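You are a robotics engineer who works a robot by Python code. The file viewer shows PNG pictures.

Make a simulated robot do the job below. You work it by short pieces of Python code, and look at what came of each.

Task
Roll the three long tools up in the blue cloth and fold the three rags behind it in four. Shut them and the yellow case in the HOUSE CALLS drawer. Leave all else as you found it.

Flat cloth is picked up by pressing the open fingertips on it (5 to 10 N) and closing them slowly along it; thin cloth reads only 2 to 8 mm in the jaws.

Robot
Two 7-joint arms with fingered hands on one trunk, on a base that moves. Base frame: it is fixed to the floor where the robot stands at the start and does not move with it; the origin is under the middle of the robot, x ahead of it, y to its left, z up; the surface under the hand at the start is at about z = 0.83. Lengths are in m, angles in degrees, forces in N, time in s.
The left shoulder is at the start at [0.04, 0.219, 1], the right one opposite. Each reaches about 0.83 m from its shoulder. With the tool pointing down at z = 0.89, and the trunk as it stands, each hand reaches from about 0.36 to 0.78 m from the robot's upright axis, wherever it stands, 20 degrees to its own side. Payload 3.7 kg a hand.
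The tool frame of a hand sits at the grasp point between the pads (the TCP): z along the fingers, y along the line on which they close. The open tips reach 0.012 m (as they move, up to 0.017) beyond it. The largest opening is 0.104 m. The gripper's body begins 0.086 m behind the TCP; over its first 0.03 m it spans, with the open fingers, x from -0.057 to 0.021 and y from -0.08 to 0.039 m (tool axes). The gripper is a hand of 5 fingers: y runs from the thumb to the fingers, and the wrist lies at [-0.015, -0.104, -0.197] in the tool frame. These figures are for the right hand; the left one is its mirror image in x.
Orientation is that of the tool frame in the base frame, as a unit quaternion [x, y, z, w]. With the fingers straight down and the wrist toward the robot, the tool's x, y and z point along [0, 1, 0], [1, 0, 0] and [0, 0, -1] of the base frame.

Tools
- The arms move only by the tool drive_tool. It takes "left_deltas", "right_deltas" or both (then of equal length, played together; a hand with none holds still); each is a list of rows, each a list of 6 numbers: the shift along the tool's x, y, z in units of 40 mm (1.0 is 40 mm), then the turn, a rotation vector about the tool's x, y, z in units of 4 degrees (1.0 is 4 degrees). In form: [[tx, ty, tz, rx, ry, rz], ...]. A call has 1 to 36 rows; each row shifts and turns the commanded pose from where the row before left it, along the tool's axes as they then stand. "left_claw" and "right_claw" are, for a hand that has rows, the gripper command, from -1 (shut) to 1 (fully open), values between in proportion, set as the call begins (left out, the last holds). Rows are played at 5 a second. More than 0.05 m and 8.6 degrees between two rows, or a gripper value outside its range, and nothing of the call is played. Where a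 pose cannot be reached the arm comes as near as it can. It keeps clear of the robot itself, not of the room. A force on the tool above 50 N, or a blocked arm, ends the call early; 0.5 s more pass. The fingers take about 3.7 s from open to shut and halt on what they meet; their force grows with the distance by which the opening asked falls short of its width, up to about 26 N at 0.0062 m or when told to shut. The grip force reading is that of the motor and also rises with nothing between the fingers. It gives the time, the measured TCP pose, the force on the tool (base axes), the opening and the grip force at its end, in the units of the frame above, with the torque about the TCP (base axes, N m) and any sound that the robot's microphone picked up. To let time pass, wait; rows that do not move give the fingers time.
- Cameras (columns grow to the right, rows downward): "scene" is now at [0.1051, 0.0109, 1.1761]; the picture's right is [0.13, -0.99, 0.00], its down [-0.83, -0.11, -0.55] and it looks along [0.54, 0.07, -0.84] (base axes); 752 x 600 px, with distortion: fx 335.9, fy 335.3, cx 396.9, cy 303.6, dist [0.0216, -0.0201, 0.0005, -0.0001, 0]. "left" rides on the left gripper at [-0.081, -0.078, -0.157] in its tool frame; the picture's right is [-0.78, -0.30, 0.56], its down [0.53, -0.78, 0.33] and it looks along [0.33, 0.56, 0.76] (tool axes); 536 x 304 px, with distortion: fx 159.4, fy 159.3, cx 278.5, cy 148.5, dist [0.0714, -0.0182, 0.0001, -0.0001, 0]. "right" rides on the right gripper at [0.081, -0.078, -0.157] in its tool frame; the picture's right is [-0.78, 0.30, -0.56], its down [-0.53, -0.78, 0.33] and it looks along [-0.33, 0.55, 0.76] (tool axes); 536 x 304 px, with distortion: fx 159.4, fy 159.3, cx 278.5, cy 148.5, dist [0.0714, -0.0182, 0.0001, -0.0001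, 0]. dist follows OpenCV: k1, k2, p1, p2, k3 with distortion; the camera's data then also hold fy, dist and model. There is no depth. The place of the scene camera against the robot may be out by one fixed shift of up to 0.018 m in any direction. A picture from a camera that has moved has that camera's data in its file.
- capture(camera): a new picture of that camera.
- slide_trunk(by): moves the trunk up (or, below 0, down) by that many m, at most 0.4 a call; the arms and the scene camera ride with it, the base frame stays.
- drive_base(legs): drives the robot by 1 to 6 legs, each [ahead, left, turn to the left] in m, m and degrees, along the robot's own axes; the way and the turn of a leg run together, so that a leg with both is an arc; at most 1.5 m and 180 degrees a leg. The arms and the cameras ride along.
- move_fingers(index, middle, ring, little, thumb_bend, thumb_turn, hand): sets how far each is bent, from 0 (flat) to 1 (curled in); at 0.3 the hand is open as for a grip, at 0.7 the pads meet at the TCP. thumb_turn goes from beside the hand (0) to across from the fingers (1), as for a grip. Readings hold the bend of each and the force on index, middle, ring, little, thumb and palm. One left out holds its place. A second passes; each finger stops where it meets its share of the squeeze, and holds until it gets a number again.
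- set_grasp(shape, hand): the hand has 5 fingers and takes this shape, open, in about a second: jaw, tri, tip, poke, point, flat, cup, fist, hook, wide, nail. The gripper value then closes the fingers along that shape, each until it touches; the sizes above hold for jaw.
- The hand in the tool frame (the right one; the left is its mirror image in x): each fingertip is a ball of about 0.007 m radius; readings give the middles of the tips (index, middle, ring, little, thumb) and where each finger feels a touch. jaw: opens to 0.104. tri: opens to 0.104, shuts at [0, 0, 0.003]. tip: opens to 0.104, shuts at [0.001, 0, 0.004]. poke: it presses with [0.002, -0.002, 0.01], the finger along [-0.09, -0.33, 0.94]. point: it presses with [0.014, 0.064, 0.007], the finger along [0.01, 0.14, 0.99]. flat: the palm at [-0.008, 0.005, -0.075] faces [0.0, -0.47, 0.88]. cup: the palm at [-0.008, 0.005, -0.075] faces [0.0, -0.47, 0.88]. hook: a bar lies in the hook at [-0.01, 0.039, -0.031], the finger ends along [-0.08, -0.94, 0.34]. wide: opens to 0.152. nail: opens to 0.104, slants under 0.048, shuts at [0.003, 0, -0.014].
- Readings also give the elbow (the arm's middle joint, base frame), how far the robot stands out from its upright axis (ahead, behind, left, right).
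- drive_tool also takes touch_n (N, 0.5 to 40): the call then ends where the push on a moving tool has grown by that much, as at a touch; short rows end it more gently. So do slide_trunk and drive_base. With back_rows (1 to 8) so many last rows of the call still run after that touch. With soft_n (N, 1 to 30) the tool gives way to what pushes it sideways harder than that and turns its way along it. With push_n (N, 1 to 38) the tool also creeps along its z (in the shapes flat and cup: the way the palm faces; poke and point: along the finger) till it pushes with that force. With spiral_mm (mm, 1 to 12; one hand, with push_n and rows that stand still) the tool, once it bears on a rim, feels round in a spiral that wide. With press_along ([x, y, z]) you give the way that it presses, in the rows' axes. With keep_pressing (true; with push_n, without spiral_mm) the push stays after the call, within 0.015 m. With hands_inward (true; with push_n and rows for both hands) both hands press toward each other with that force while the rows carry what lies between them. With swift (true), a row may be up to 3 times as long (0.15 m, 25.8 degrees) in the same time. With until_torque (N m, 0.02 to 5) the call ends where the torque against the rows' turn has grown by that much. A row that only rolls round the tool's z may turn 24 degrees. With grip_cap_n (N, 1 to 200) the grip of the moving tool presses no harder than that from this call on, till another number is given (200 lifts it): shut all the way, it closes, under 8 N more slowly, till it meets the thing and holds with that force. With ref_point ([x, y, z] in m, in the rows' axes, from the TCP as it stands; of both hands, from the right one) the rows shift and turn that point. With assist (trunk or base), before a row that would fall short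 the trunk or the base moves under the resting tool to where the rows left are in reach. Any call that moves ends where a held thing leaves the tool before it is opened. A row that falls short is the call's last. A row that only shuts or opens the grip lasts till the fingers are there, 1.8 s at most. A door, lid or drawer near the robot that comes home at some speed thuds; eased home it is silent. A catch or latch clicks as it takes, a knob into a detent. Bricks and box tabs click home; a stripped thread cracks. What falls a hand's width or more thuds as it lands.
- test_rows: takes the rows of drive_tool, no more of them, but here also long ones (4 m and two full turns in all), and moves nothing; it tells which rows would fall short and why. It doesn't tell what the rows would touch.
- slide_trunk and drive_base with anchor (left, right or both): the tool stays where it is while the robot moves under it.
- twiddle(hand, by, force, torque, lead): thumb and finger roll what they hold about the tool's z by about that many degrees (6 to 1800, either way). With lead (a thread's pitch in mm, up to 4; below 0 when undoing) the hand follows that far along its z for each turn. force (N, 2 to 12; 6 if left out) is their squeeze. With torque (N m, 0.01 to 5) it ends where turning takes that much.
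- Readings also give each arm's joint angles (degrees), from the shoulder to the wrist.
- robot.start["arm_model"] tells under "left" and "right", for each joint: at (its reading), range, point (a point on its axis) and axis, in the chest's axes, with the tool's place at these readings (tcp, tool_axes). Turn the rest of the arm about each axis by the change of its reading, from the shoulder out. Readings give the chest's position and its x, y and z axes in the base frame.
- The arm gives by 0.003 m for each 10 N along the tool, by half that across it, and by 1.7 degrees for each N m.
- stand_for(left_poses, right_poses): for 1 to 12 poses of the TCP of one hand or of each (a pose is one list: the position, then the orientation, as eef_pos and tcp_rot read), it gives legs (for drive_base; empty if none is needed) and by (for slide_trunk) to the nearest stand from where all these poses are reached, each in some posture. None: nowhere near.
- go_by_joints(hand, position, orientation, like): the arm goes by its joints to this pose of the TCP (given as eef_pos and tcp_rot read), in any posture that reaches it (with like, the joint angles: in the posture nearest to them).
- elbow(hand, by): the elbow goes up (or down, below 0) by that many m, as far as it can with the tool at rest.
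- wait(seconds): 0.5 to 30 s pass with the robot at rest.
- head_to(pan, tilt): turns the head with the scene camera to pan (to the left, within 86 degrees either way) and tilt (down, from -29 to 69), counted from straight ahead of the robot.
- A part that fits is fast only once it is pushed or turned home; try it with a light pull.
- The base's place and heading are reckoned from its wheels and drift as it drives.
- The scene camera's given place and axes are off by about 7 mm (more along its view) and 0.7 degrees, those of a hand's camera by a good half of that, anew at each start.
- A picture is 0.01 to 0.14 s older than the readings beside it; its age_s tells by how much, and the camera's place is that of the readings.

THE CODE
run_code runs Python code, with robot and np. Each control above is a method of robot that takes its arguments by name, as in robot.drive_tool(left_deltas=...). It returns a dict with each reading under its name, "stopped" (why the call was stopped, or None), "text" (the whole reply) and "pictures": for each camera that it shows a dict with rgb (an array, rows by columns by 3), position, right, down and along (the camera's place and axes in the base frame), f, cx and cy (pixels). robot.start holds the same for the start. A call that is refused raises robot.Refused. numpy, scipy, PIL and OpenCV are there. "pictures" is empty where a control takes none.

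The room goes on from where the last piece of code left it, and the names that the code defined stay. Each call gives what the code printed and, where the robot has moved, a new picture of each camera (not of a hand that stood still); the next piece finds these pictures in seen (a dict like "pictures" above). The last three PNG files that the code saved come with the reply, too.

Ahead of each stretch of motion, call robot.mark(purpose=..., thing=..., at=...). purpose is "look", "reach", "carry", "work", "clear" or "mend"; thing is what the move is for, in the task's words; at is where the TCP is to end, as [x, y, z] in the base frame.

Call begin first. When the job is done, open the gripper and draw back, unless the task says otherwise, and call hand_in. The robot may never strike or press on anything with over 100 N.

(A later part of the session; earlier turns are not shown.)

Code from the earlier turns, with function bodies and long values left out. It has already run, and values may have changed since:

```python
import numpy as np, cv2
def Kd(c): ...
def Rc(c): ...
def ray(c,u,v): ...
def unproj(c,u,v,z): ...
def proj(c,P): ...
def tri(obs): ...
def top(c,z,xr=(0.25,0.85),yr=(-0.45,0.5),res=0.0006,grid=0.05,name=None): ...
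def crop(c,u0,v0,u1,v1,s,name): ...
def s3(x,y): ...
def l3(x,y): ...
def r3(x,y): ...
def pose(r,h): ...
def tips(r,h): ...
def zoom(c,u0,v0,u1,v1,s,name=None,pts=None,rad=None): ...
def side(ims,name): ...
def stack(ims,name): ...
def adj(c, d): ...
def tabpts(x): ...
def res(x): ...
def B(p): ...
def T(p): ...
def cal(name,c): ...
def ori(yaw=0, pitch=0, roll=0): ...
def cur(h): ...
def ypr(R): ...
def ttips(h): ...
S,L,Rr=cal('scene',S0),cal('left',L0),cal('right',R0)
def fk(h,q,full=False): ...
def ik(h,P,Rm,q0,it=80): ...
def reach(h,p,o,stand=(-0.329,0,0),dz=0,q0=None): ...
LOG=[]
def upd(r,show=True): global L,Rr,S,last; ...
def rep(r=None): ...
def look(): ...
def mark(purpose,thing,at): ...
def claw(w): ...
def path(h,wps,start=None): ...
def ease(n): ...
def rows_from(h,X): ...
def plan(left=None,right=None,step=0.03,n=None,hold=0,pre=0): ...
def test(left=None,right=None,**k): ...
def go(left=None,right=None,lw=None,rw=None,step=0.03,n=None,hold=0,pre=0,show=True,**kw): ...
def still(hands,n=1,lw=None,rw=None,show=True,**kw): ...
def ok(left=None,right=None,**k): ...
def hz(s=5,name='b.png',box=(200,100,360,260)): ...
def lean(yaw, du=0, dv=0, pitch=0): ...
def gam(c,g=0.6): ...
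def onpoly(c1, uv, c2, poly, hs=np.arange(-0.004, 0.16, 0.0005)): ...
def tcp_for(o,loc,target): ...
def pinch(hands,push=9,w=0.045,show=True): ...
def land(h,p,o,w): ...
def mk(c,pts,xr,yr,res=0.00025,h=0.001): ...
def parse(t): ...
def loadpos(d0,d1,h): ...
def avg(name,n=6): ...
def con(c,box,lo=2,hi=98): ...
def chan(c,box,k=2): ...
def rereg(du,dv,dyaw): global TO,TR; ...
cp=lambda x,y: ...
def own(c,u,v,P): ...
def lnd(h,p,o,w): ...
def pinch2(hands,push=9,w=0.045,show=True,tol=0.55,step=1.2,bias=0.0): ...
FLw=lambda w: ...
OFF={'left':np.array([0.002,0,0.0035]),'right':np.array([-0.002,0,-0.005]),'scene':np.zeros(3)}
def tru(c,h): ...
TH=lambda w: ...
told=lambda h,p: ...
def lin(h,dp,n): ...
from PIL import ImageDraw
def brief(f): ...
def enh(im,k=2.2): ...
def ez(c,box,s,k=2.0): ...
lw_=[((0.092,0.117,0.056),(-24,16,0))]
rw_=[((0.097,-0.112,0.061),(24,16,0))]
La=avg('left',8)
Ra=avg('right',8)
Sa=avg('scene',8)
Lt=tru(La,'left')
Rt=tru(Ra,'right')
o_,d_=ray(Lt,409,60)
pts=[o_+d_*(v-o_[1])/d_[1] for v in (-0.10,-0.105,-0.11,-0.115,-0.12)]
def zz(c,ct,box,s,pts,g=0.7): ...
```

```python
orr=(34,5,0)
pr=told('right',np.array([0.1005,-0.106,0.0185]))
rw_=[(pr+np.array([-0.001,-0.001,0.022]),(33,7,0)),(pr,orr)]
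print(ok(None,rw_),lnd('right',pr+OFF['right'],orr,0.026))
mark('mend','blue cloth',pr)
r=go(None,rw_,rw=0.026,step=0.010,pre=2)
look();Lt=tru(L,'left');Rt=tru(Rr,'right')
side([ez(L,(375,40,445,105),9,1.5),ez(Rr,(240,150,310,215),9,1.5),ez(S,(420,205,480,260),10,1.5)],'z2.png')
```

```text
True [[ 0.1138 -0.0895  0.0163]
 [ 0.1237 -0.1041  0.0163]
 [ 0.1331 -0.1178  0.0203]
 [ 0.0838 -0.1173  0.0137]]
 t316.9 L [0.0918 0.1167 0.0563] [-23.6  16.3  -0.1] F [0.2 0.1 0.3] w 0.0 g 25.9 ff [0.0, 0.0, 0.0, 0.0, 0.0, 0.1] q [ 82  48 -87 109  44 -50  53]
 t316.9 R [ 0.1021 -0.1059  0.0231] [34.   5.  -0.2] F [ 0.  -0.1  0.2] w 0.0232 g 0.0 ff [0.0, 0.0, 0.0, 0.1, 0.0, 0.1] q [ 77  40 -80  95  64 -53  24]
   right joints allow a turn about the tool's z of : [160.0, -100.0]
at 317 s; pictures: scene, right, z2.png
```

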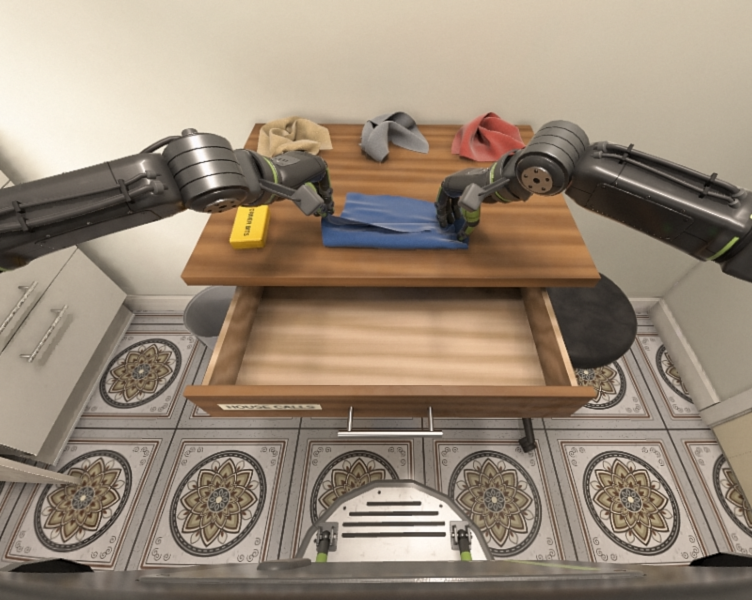

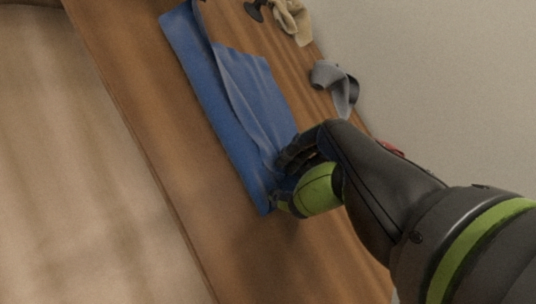

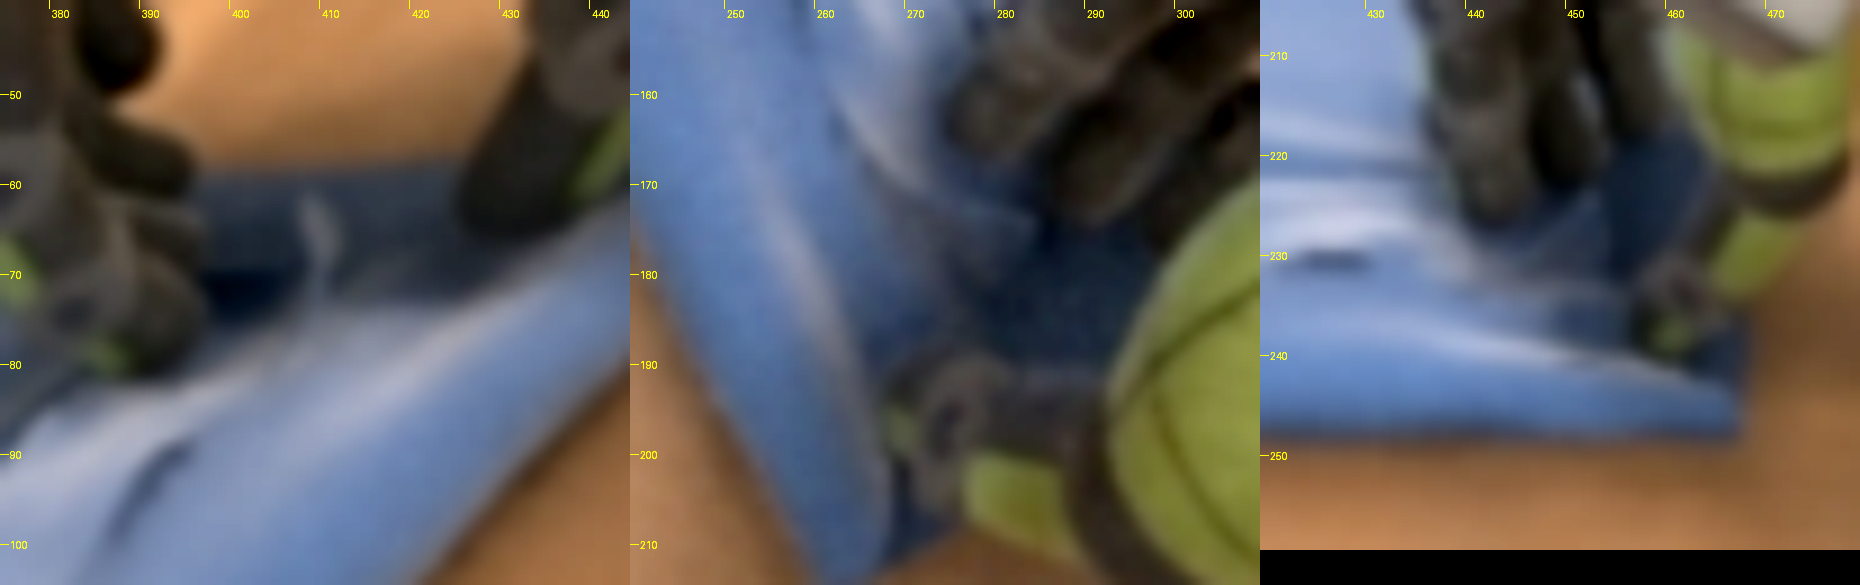

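```python
rows=lin('right',np.array([0,0,-0.002]),2)
r=robot.drive_tool(right_deltas=list(rows)+[[0]*6]*5,right_claw=-1);LOG.append(r);upd(r,False)
rw_=[((0.099,-0.109,0.042),(30,8,0)),((0.092,-0.112,0.064),(24,12,0))]
mark('mend','blue cloth',rw_[1][0])
r=go(None,rw_,n=7)
look();Lt=tru(L,'left');Rt=tru(Rr,'right')
zoom(S,290,170,510,290,5,name='zs.png')
side([enh(zoom(gam(L,0.8),235,10,465,235,4),1.3),enh(zoom(gam(Rr,0.8),95,10,325,235,4),1.3)],'z.png')
```

```text
t320.5 L [0.0918 0.1166 0.0562] [-23.6  16.3  -0.1] F [0.2 0.  0.2] w 0.0 g 25.9 ff [0.0, 0.1, 0.0, 0.1, 0.0, 0.1] q [ 82  48 -87 109  44 -50  54]
 t320.5 R [ 0.0924 -0.1115  0.0638] [24.  11.8 -0.1] F [-0.1  0.3  0.1] w 0.0 g 26.1 ff [0.0, 0.0, 0.0, 0.0, 0.0, 0.0] q [ 78  44 -78 106  50 -58  44]
   right joints allow a turn about the tool's z of : [150.0, -180.0]
at 321 s; pictures: scene, right, zs.png, z.png
```

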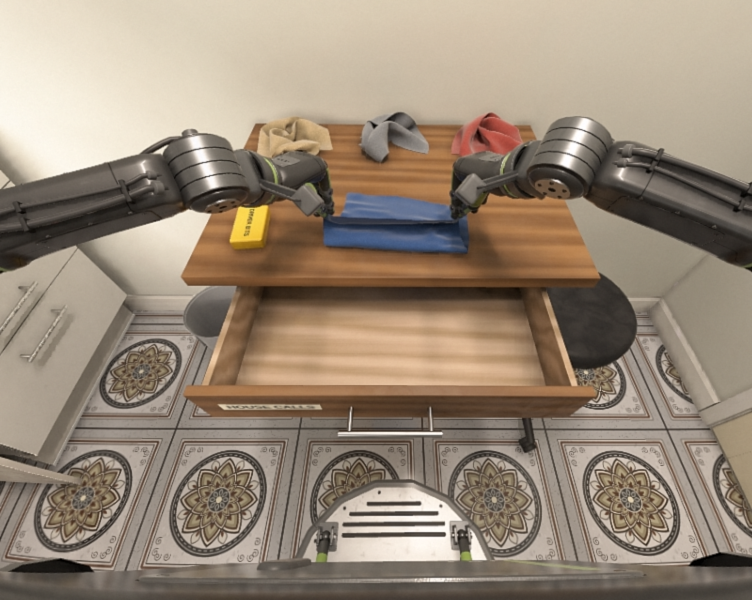

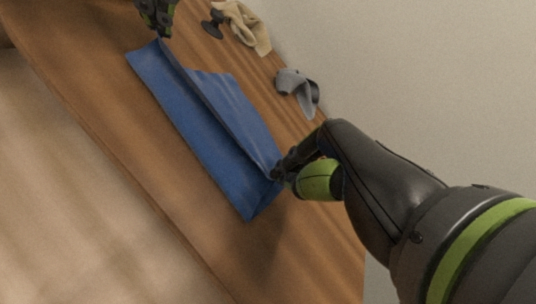

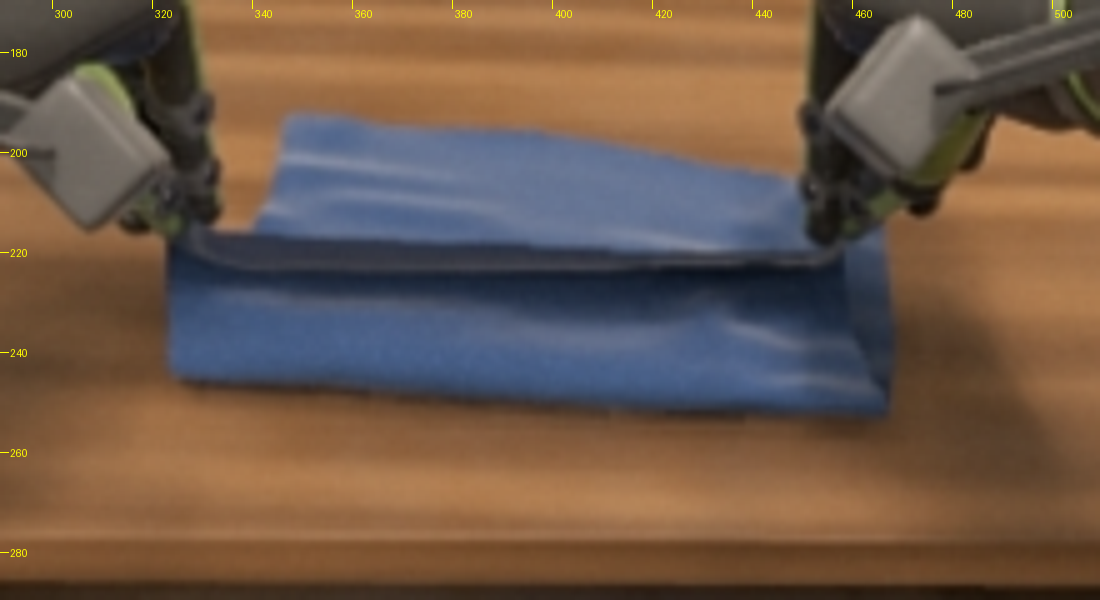

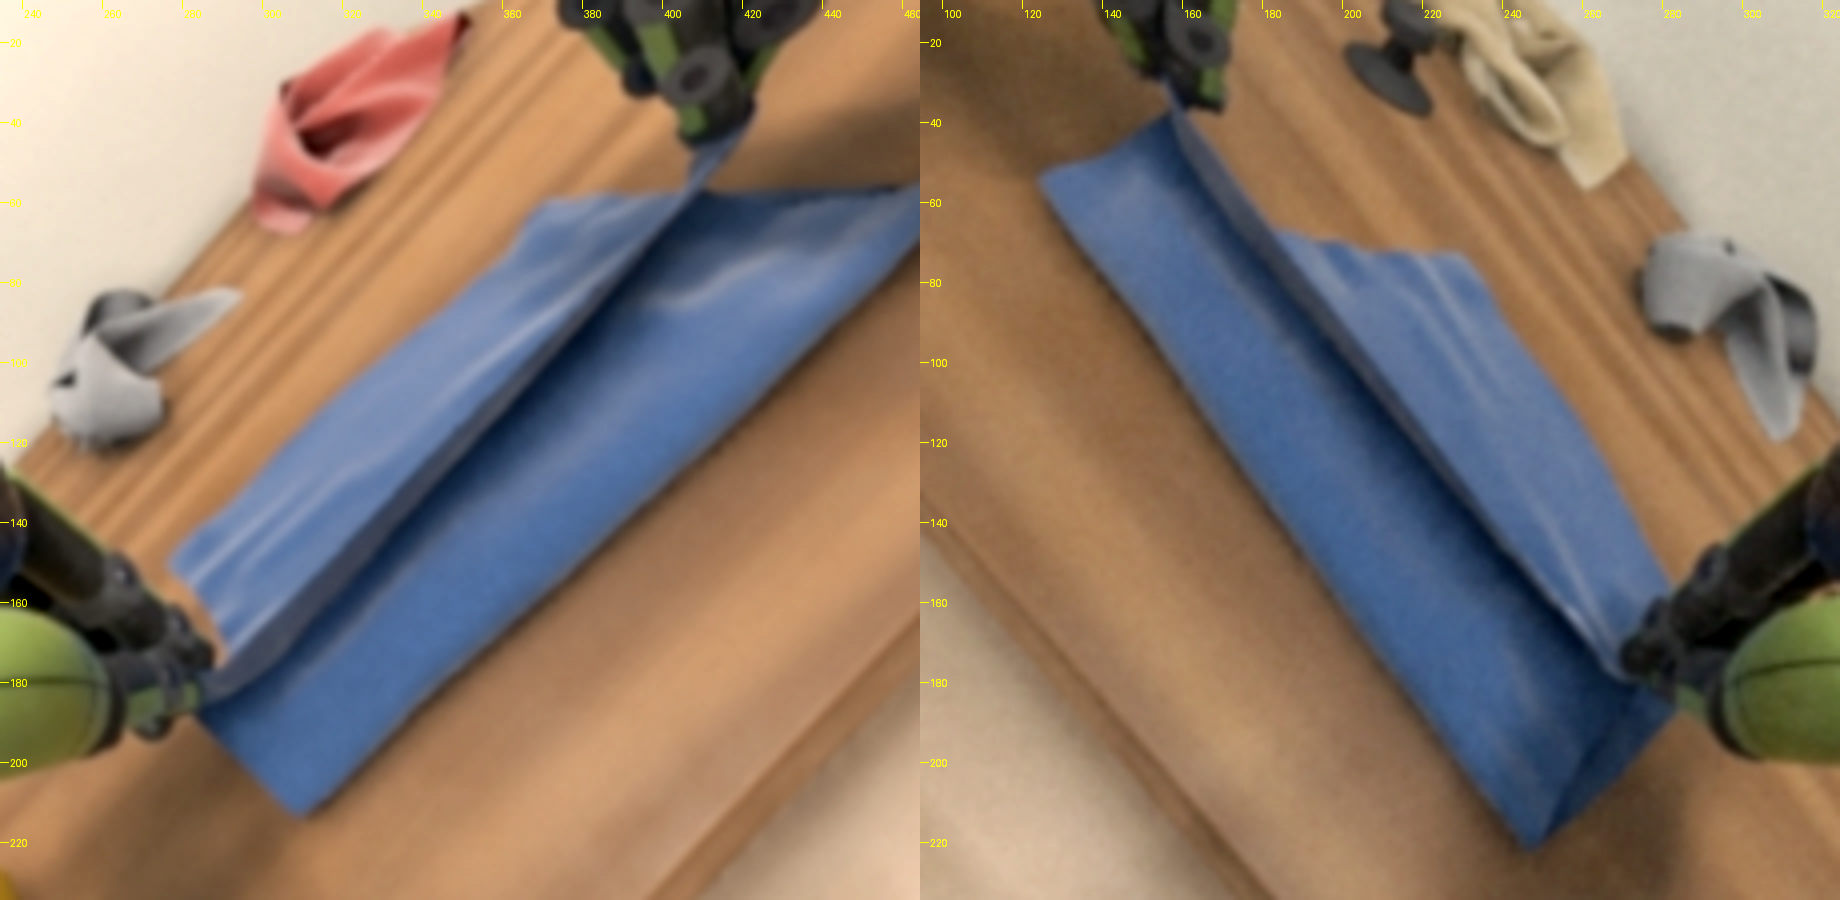

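```python
lw_=[((0.072,0.118,0.072),(-18,14,0)),((0.046,0.118,0.070),(-14,10,0))]
rw_=[((0.070,-0.113,0.080),(18,12,0)),((0.042,-0.113,0.078),(14,10,0))]
print(ok(lw_,rw_))
mark('mend','blue cloth',lw_[1][0])
r=go(lw_,rw_,step=0.011)
look();Lt=tru(L,'left');Rt=tru(Rr,'right')
zoom(S,290,170,510,290,5,name='zs.png')
side([enh(zoom(gam(L,0.8),235,10,465,235,4),1.3),enh(zoom(gam(Rr,0.8),95,10,325,235,4),1.3)],'z.png')
```

```text
True
 t322.7 L [0.0466 0.1183 0.0702] [-14.1   9.9  -0.2] F [ 0.2 -0.6  0.2] w 0.0 g 25.9 ff [0.0, 0.1, 0.1, 0.0, 0.0, 0.0] q [ 84  47 -85 118  46 -68  64]
 t322.7 R [ 0.0423 -0.1131  0.0781] [14.   9.9 -0.2] F [0.3 0.8 0.2] w 0.0 g 25.6 ff [0.0, 0.0, 0.1, 0.0, 0.0, 0.0] q [ 78  45 -76 118  45 -74  61]
   left joints allow a turn about the tool's z of : [210.0, -120.0]
   right joints allow a turn about the tool's z of : [120.0, -210.0]
at 323 s; pictures: scene, right, left, zs.png, z.png
```

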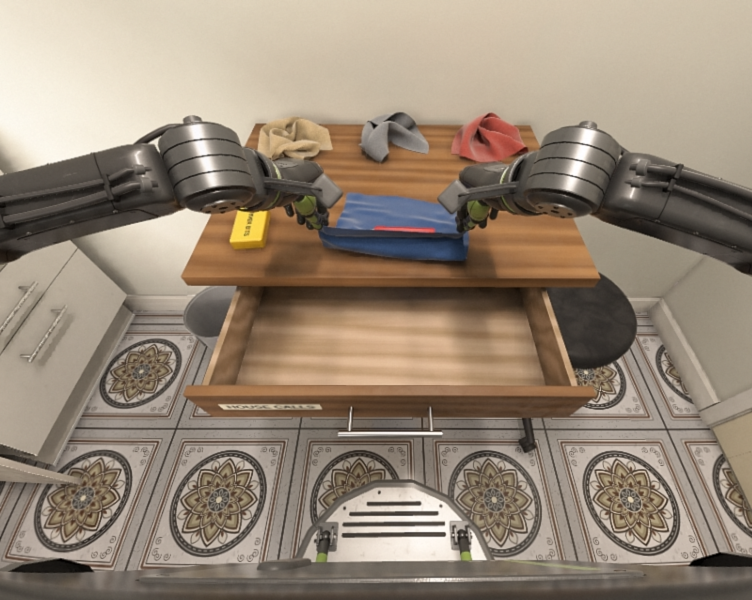

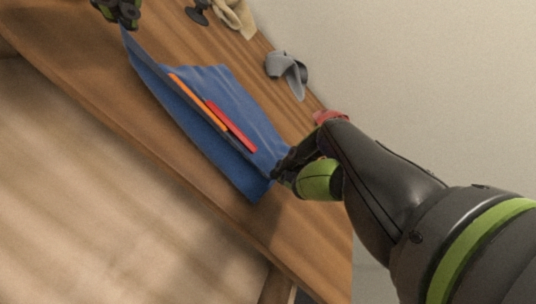

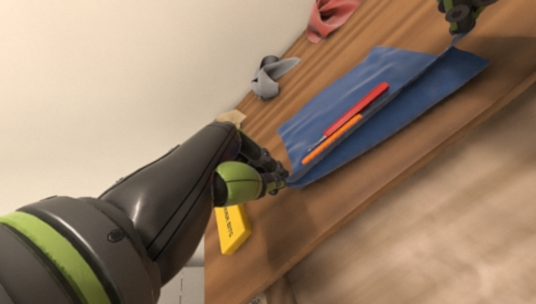

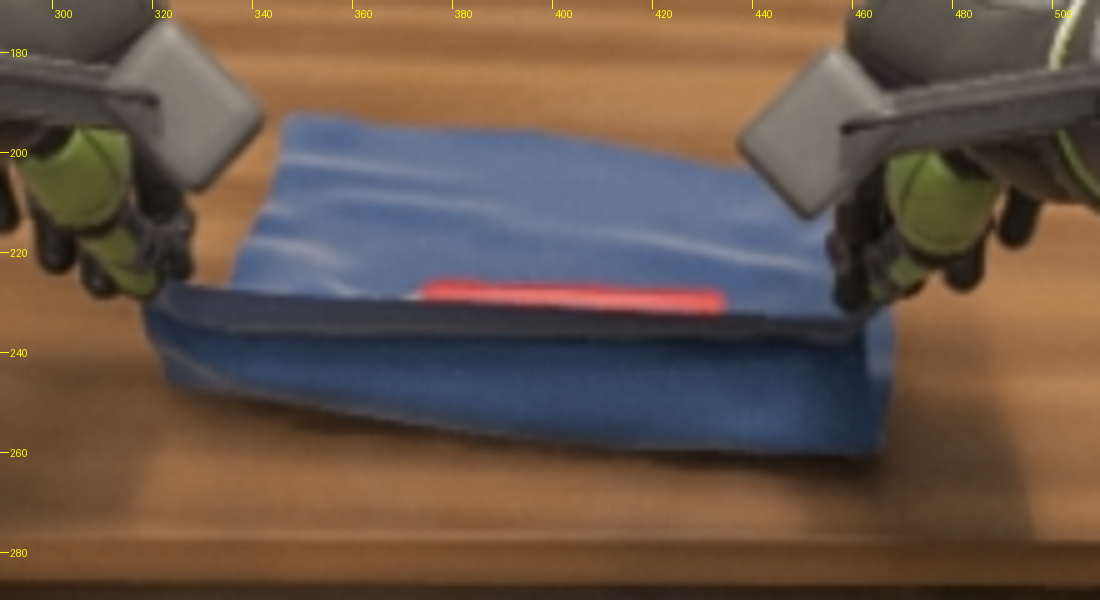

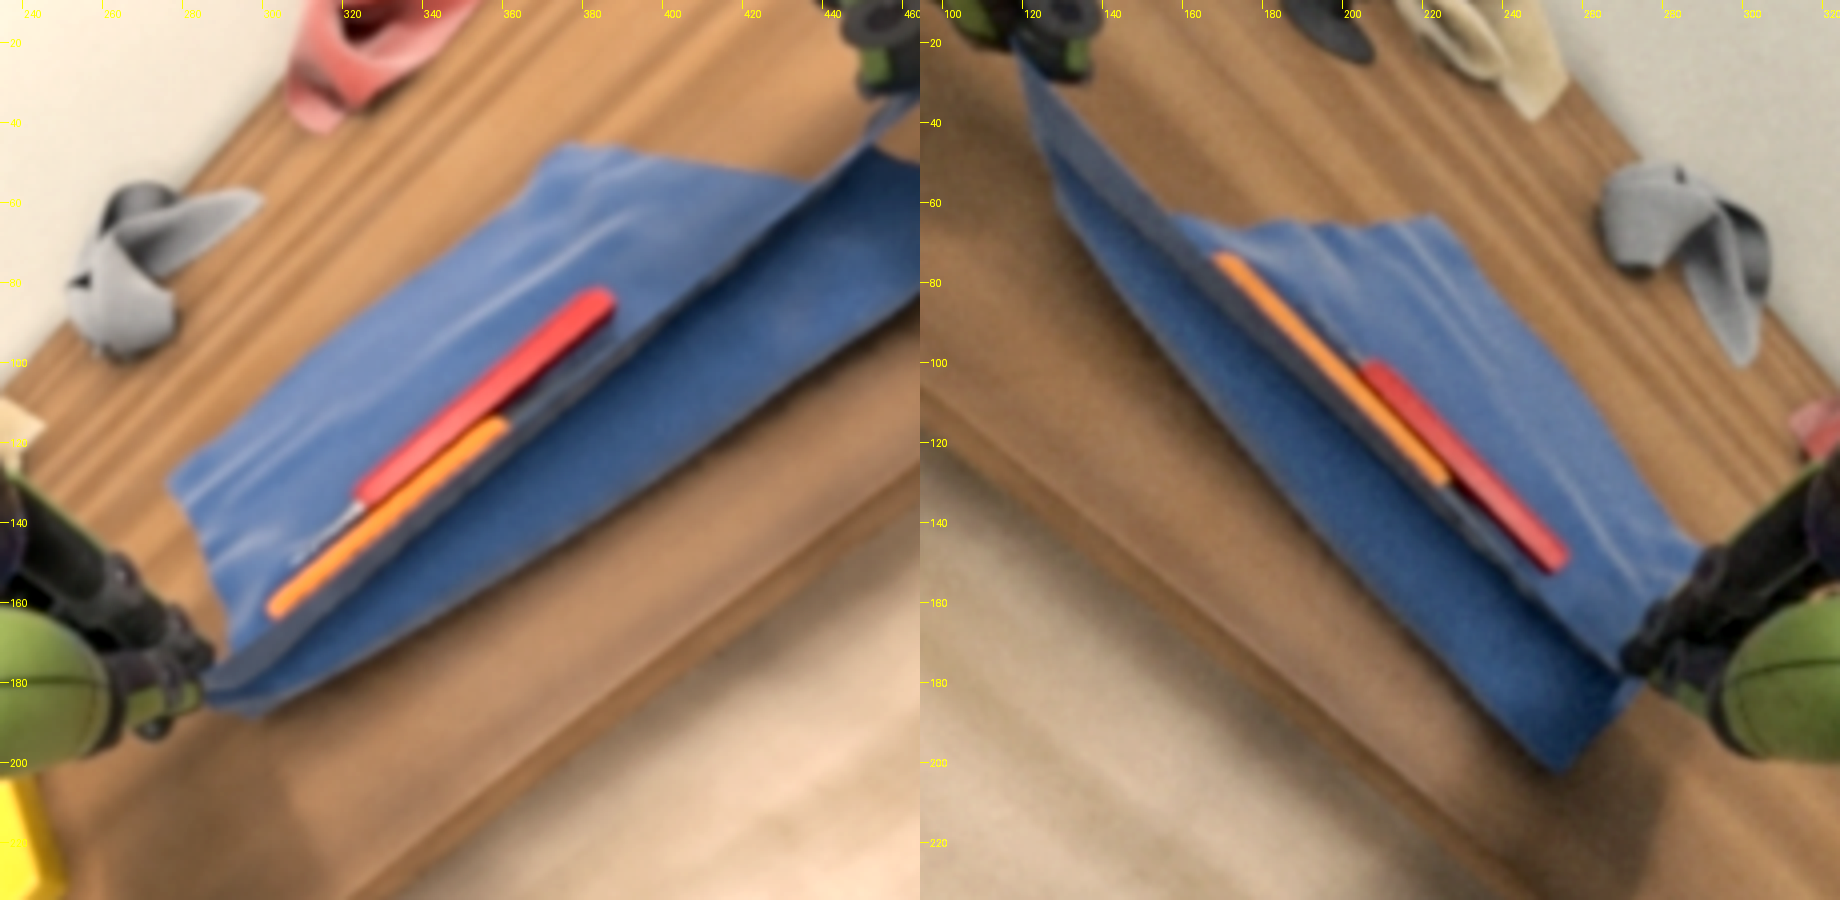

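```python
print('red L',tri([(Lt,324,134),(Rt,207,101),(S,374.5,227.5)]))
print('red R',tri([(Lt,386,84),(Rt,254,150),(S,434,229.5)]))
print('orange L',tri([(Lt,302,162),(Rt,169,74)]))
print('orange R',tri([(Lt,360,115),(Rt,225,129)]))
print('fold R',tri([(Rt,254,202),(S,465,260)]))
print('fold L',tri([(Lt,298,188),(Rt,128,59),(S,323,246)]))
top(gam(Lt,0.8),0.010,(0.025,0.25),(-0.16,0.16),res=0.00035,grid=0.025,name='t.png')
```

```text
red L (array([0.109 , 0.0328, 0.0102]), [0.0007, 0.0006, 0.0011])
red R (array([ 0.0979, -0.0743,  0.0143]), [0.0015, 0.0011, 0.0026])
orange L (array([0.097 , 0.0905, 0.0092]), [0.0003, 0.0003])
orange R (array([ 0.0869, -0.0188,  0.014 ]), [0.0007, 0.0007])
fold R (array([ 0.0316, -0.1236,  0.0083]), [0.0013, 0.0013])
fold L (array([0.0669, 0.1212, 0.0078]), [0.0008, 0.0021, 0.0017])
at 323 s; pictures: t.png
```

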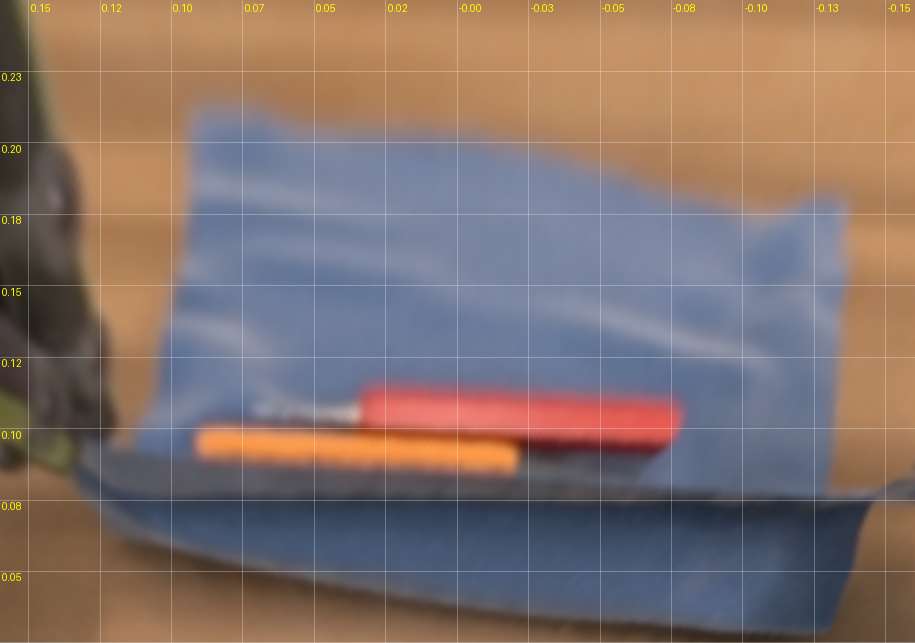

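```python
lw_=[((0.053,0.118,0.046),(-12,2,0)),((0.087,0.118,0.031),(-10,-12,0)),((0.122,0.117,0.018),(-10,-25,0))]
rw_=[((0.052,-0.113,0.056),(12,2,0)),((0.082,-0.113,0.040),(10,-12,0)),((0.114,-0.112,0.027),(10,-25,0))]
print(ok(lw_,rw_))
mark('work','blue cloth',lw_[2][0])
r=go(lw_,rw_,step=0.011)
look();Lt=tru(L,'left');Rt=tru(Rr,'right')
zoom(S,290,170,510,290,5,name='zs.png')
ims=[top(gam(c,0.8),0.012,(0.025,0.25),(-0.16,0.16),res=0.00035,grid=0.025) for c in (Lt,Rt)]
side([enh(ims[0]),enh(ims[1])],'z.png')
```

```text
True
 t326.8 L [0.1221 0.1168 0.0183] [-10.1 -25.2   0.2] F [ 0.  -1.8  0.5] w 0.0 g 26.2 ff [0.0, 0.0, 0.0, 0.0, 0.0, 0.0] q [ 86  20 -86  60  79 -81  30]
 t326.8 R [ 0.1138 -0.1125  0.0268] [ 10.1 -25.2   0.1] F [ 0.2  1.7 -0.2] w 0.0 g 26.3 ff [0.0, 0.0, 0.0, 0.1, 0.1, 0.0] q [ 83  20 -78  63  74 -86  32]
   left joints allow a turn about the tool's z of : [50.0, -70.0]
   right joints allow a turn about the tool's z of : [70.0, -60.0]
at 327 s; pictures: scene, right, left, zs.png, z.png
```

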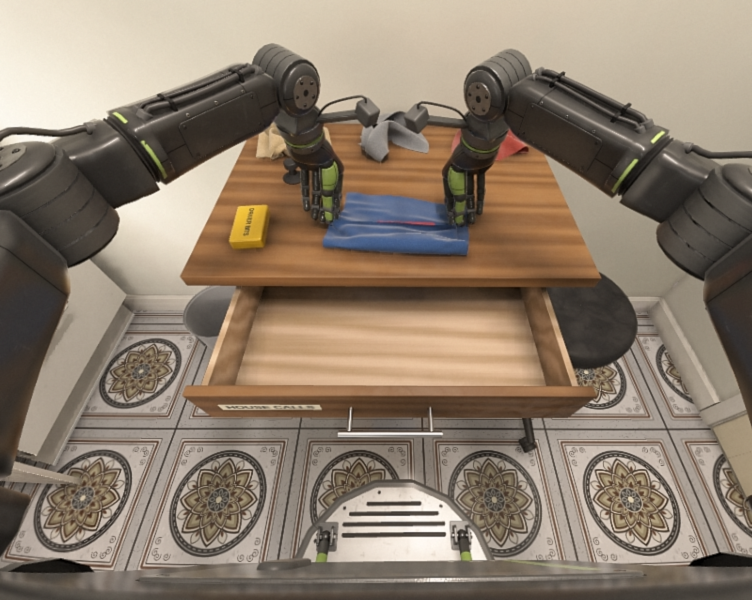

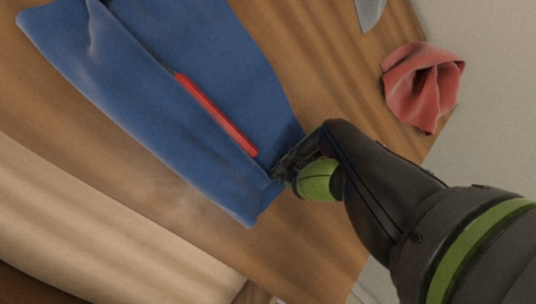

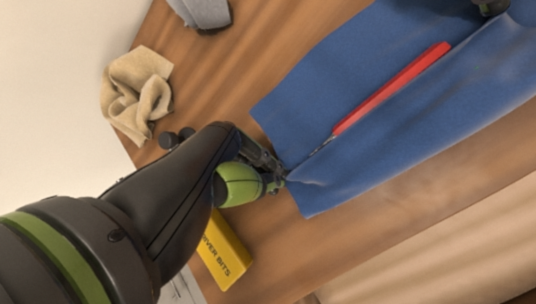

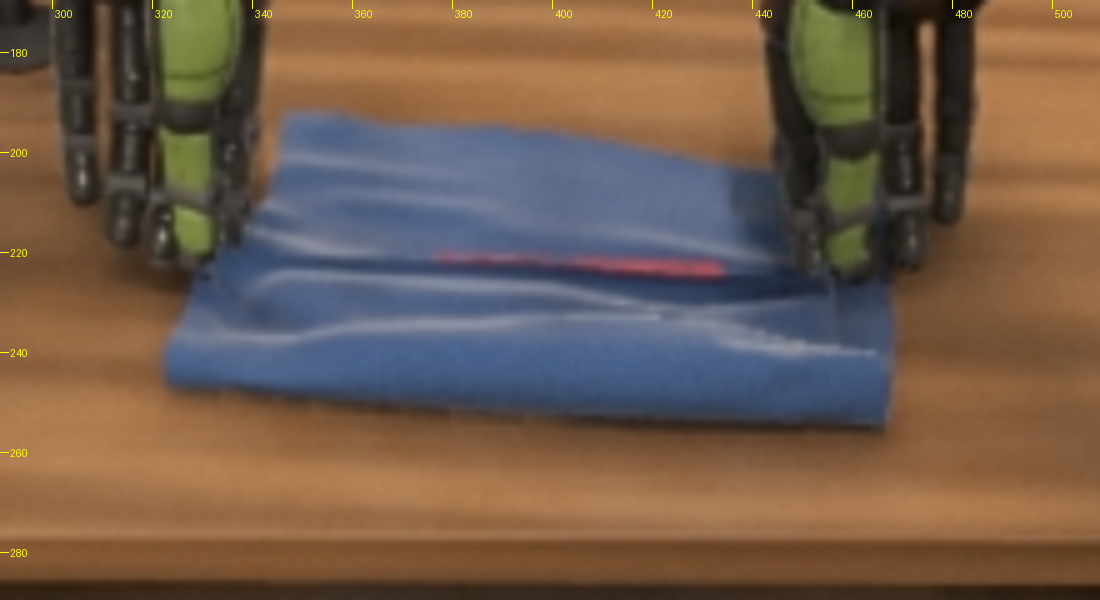

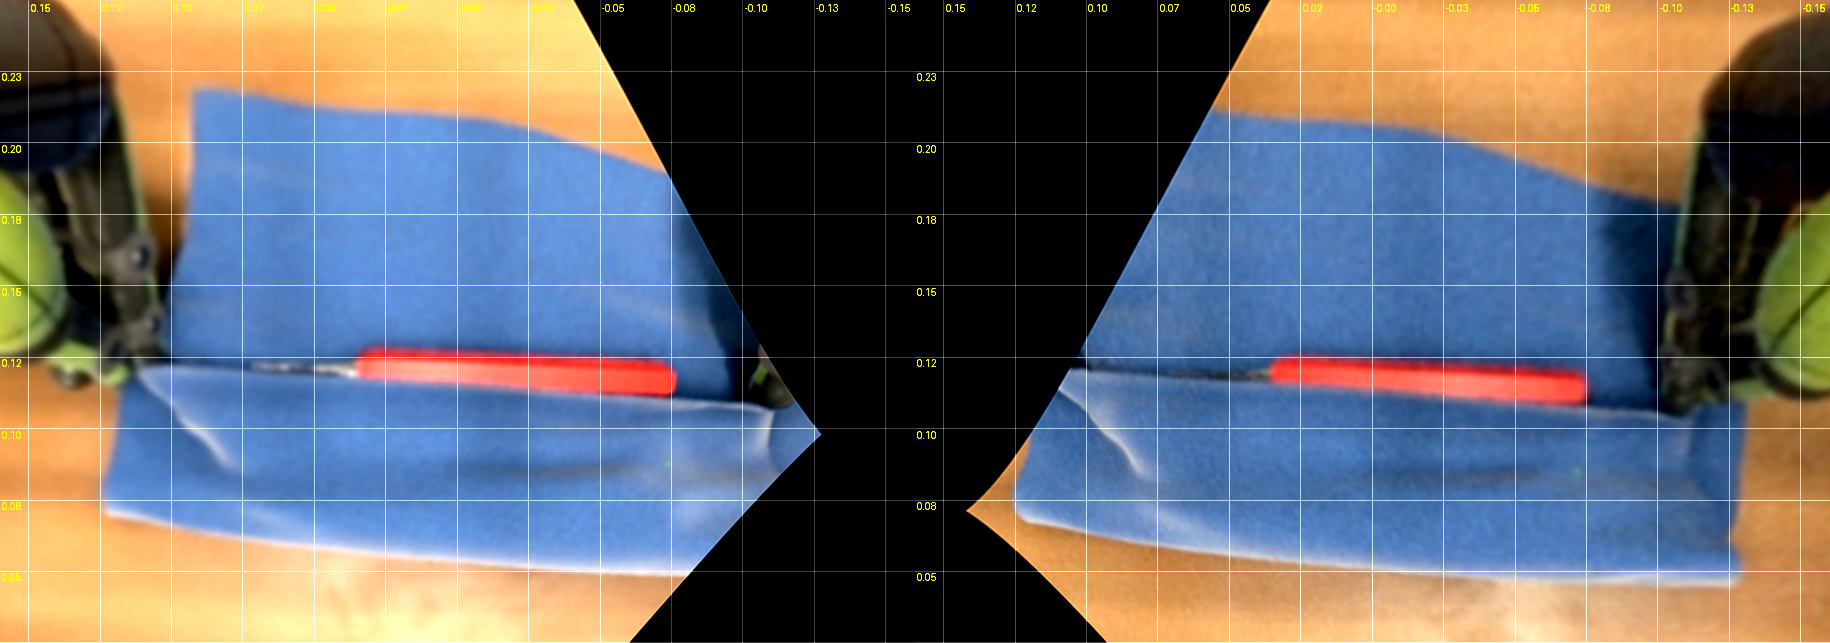

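```python
lw_=[((0.128,0.118,0.036),(-10,-22,0)),((0.143,0.118,0.030),(-10,-16,0)),((0.144,0.118,0.013),(-10,-10,0))]
rw_=[((0.122,-0.113,0.044),(10,-22,0)),((0.138,-0.113,0.038),(10,-16,0)),((0.139,-0.113,0.021),(10,-10,0))]
print(ok(lw_,rw_))
mark('work','blue cloth',lw_[2][0])
r=go(lw_,rw_,step=0.009)
look();Lt=tru(L,'left');Rt=tru(Rr,'right')
zoom(S,290,170,510,290,5,name='zs.png')
ims=[top(gam(c,0.8),0.012,(0.025,0.25),(-0.16,0.16),res=0.00035,grid=0.025) for c in (Lt,Rt)]
side([enh(ims[0]),enh(ims[1])],'z.png')
```

```text
True
 t332.6 L [0.1438 0.1186 0.0125] [-10.   -9.8   0. ] F [-0.  -1.7  0.5] w 0.0 g 26.1 ff [0.0, 0.0, 0.0, 0.1, 0.1, 0.0] q [ 86  27 -88  74  69 -67  41]
 t332.6 R [ 0.1388 -0.1121  0.021 ] [ 10.  -10.1   0. ] F [0.4 1.5 0.3] w 0.0 g 26.2 ff [0.0, 0.1, 0.1, 0.0, 0.1, 0.0] q [ 81  26 -79  75  64 -73  40]
   left joints allow a turn about the tool's z of : [70.0, -80.0]
   right joints allow a turn about the tool's z of : [90.0, -70.0]
at 333 s; pictures: scene, right, left, zs.png, z.png
```

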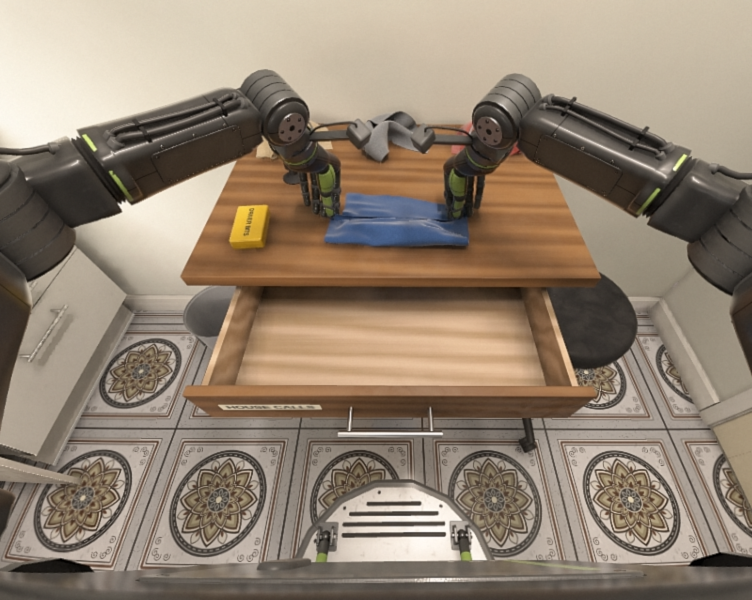

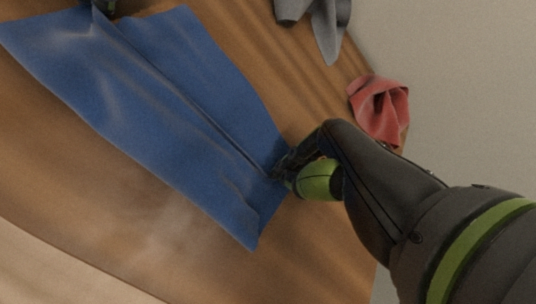

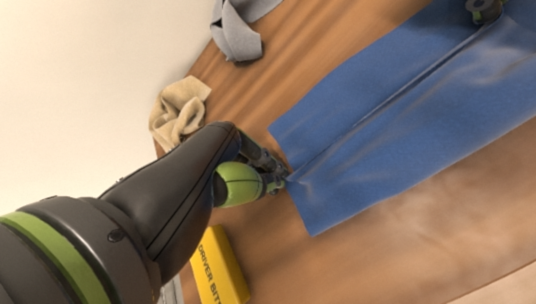

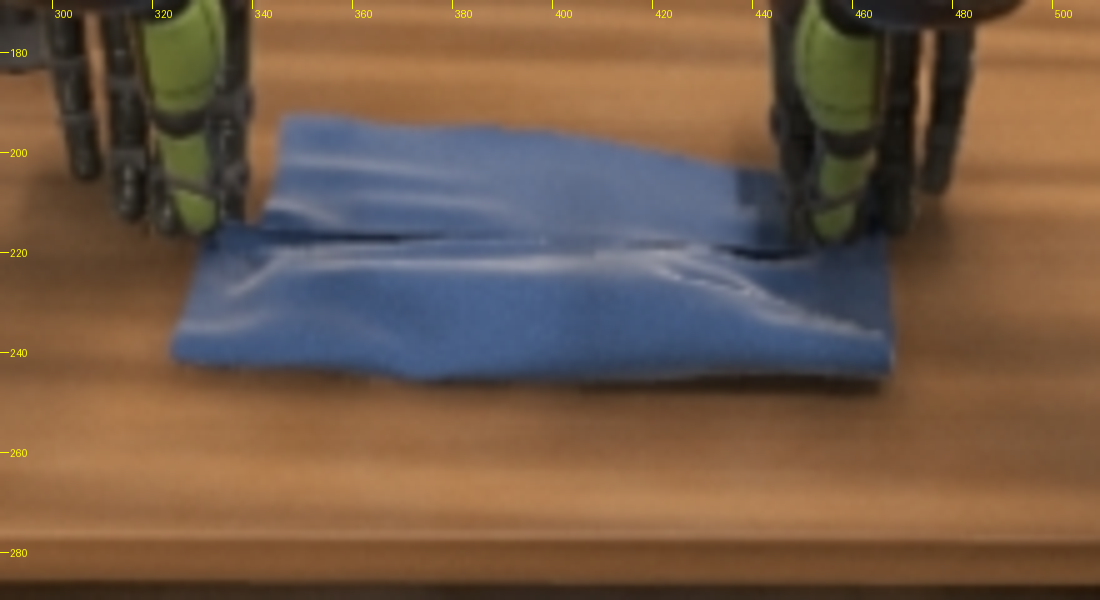

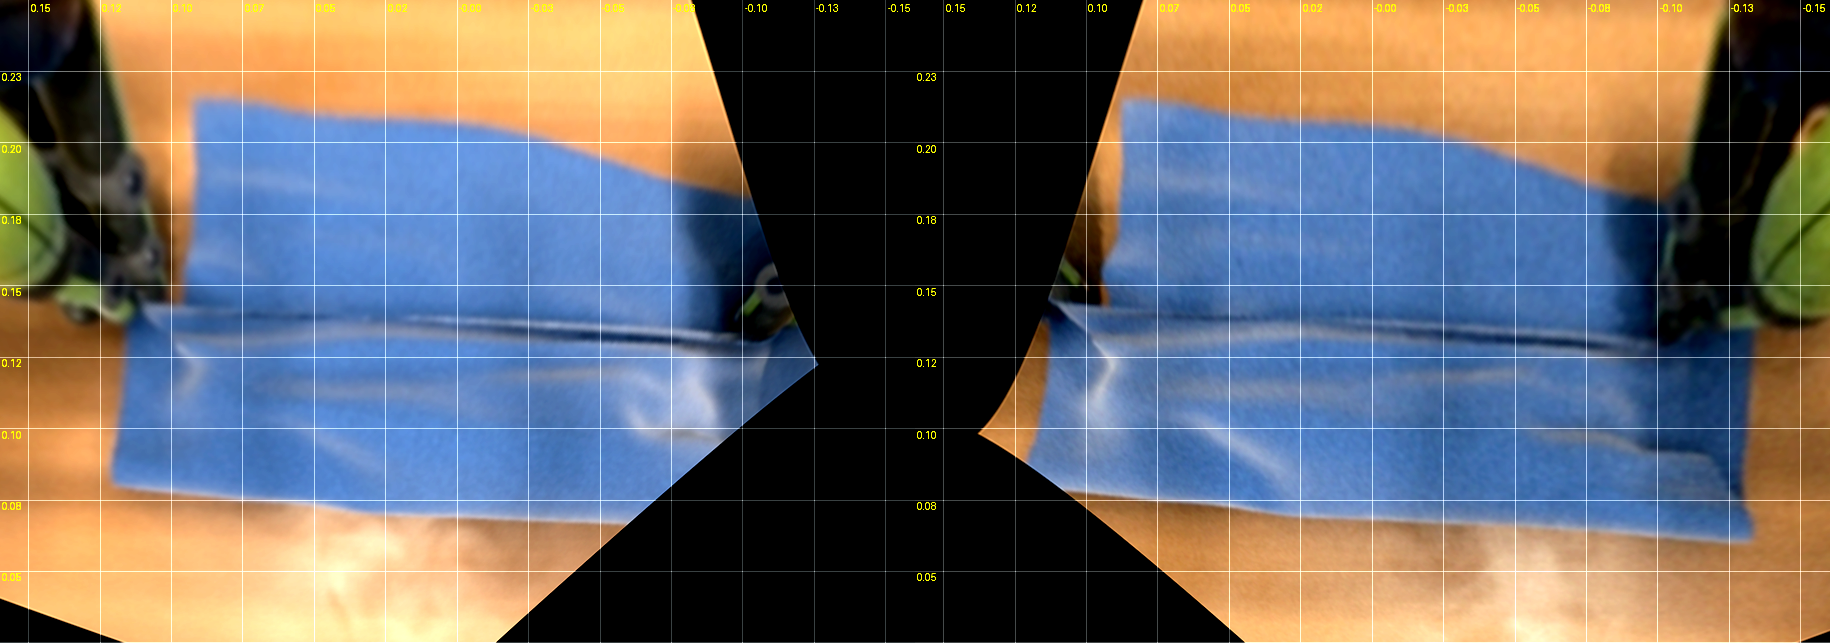

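```python
lw_=[((0.116,0.1195,0.012),(-10,-10,0))]
rw_=[((0.110,-0.113,0.020),(10,-10,0))]
mark('work','blue cloth',lw_[0][0])
r=go(lw_,rw_,n=8)
look();Lt=tru(L,'left');Rt=tru(Rr,'right')
zoom(S,290,170,510,290,5,name='zs.png')
ims=[top(gam(c,0.8),0.012,(0.0,0.225),(-0.16,0.16),res=0.00035,grid=0.025) for c in (Lt,Rt)]
side([enh(ims[0]),enh(ims[1])],'z.png')
```

```text
t334.6 L [0.1161 0.1185 0.0126] [-10.   -9.8  -0.1] F [ 0.1 -2.5  0.4] w 0.0 g 26.4 ff [0.0, 0.0, 0.0, 0.0, 0.0, 0.1] q [ 85  31 -88  83  67 -69  46]
 t334.6 R [ 0.111  -0.1136  0.0208] [ 10. -10.  -0.] F [0.4 2.4 0. ] w 0.0 g 26.1 ff [0.1, 0.0, 0.0, 0.1, 0.0, 0.0] q [ 80  30 -79  84  62 -75  44]
   left joints allow a turn about the tool's z of : [80.0, -100.0]
   right joints allow a turn about the tool's z of : [100.0, -90.0]
at 335 s; pictures: scene, right, left, zs.png, z.png
```

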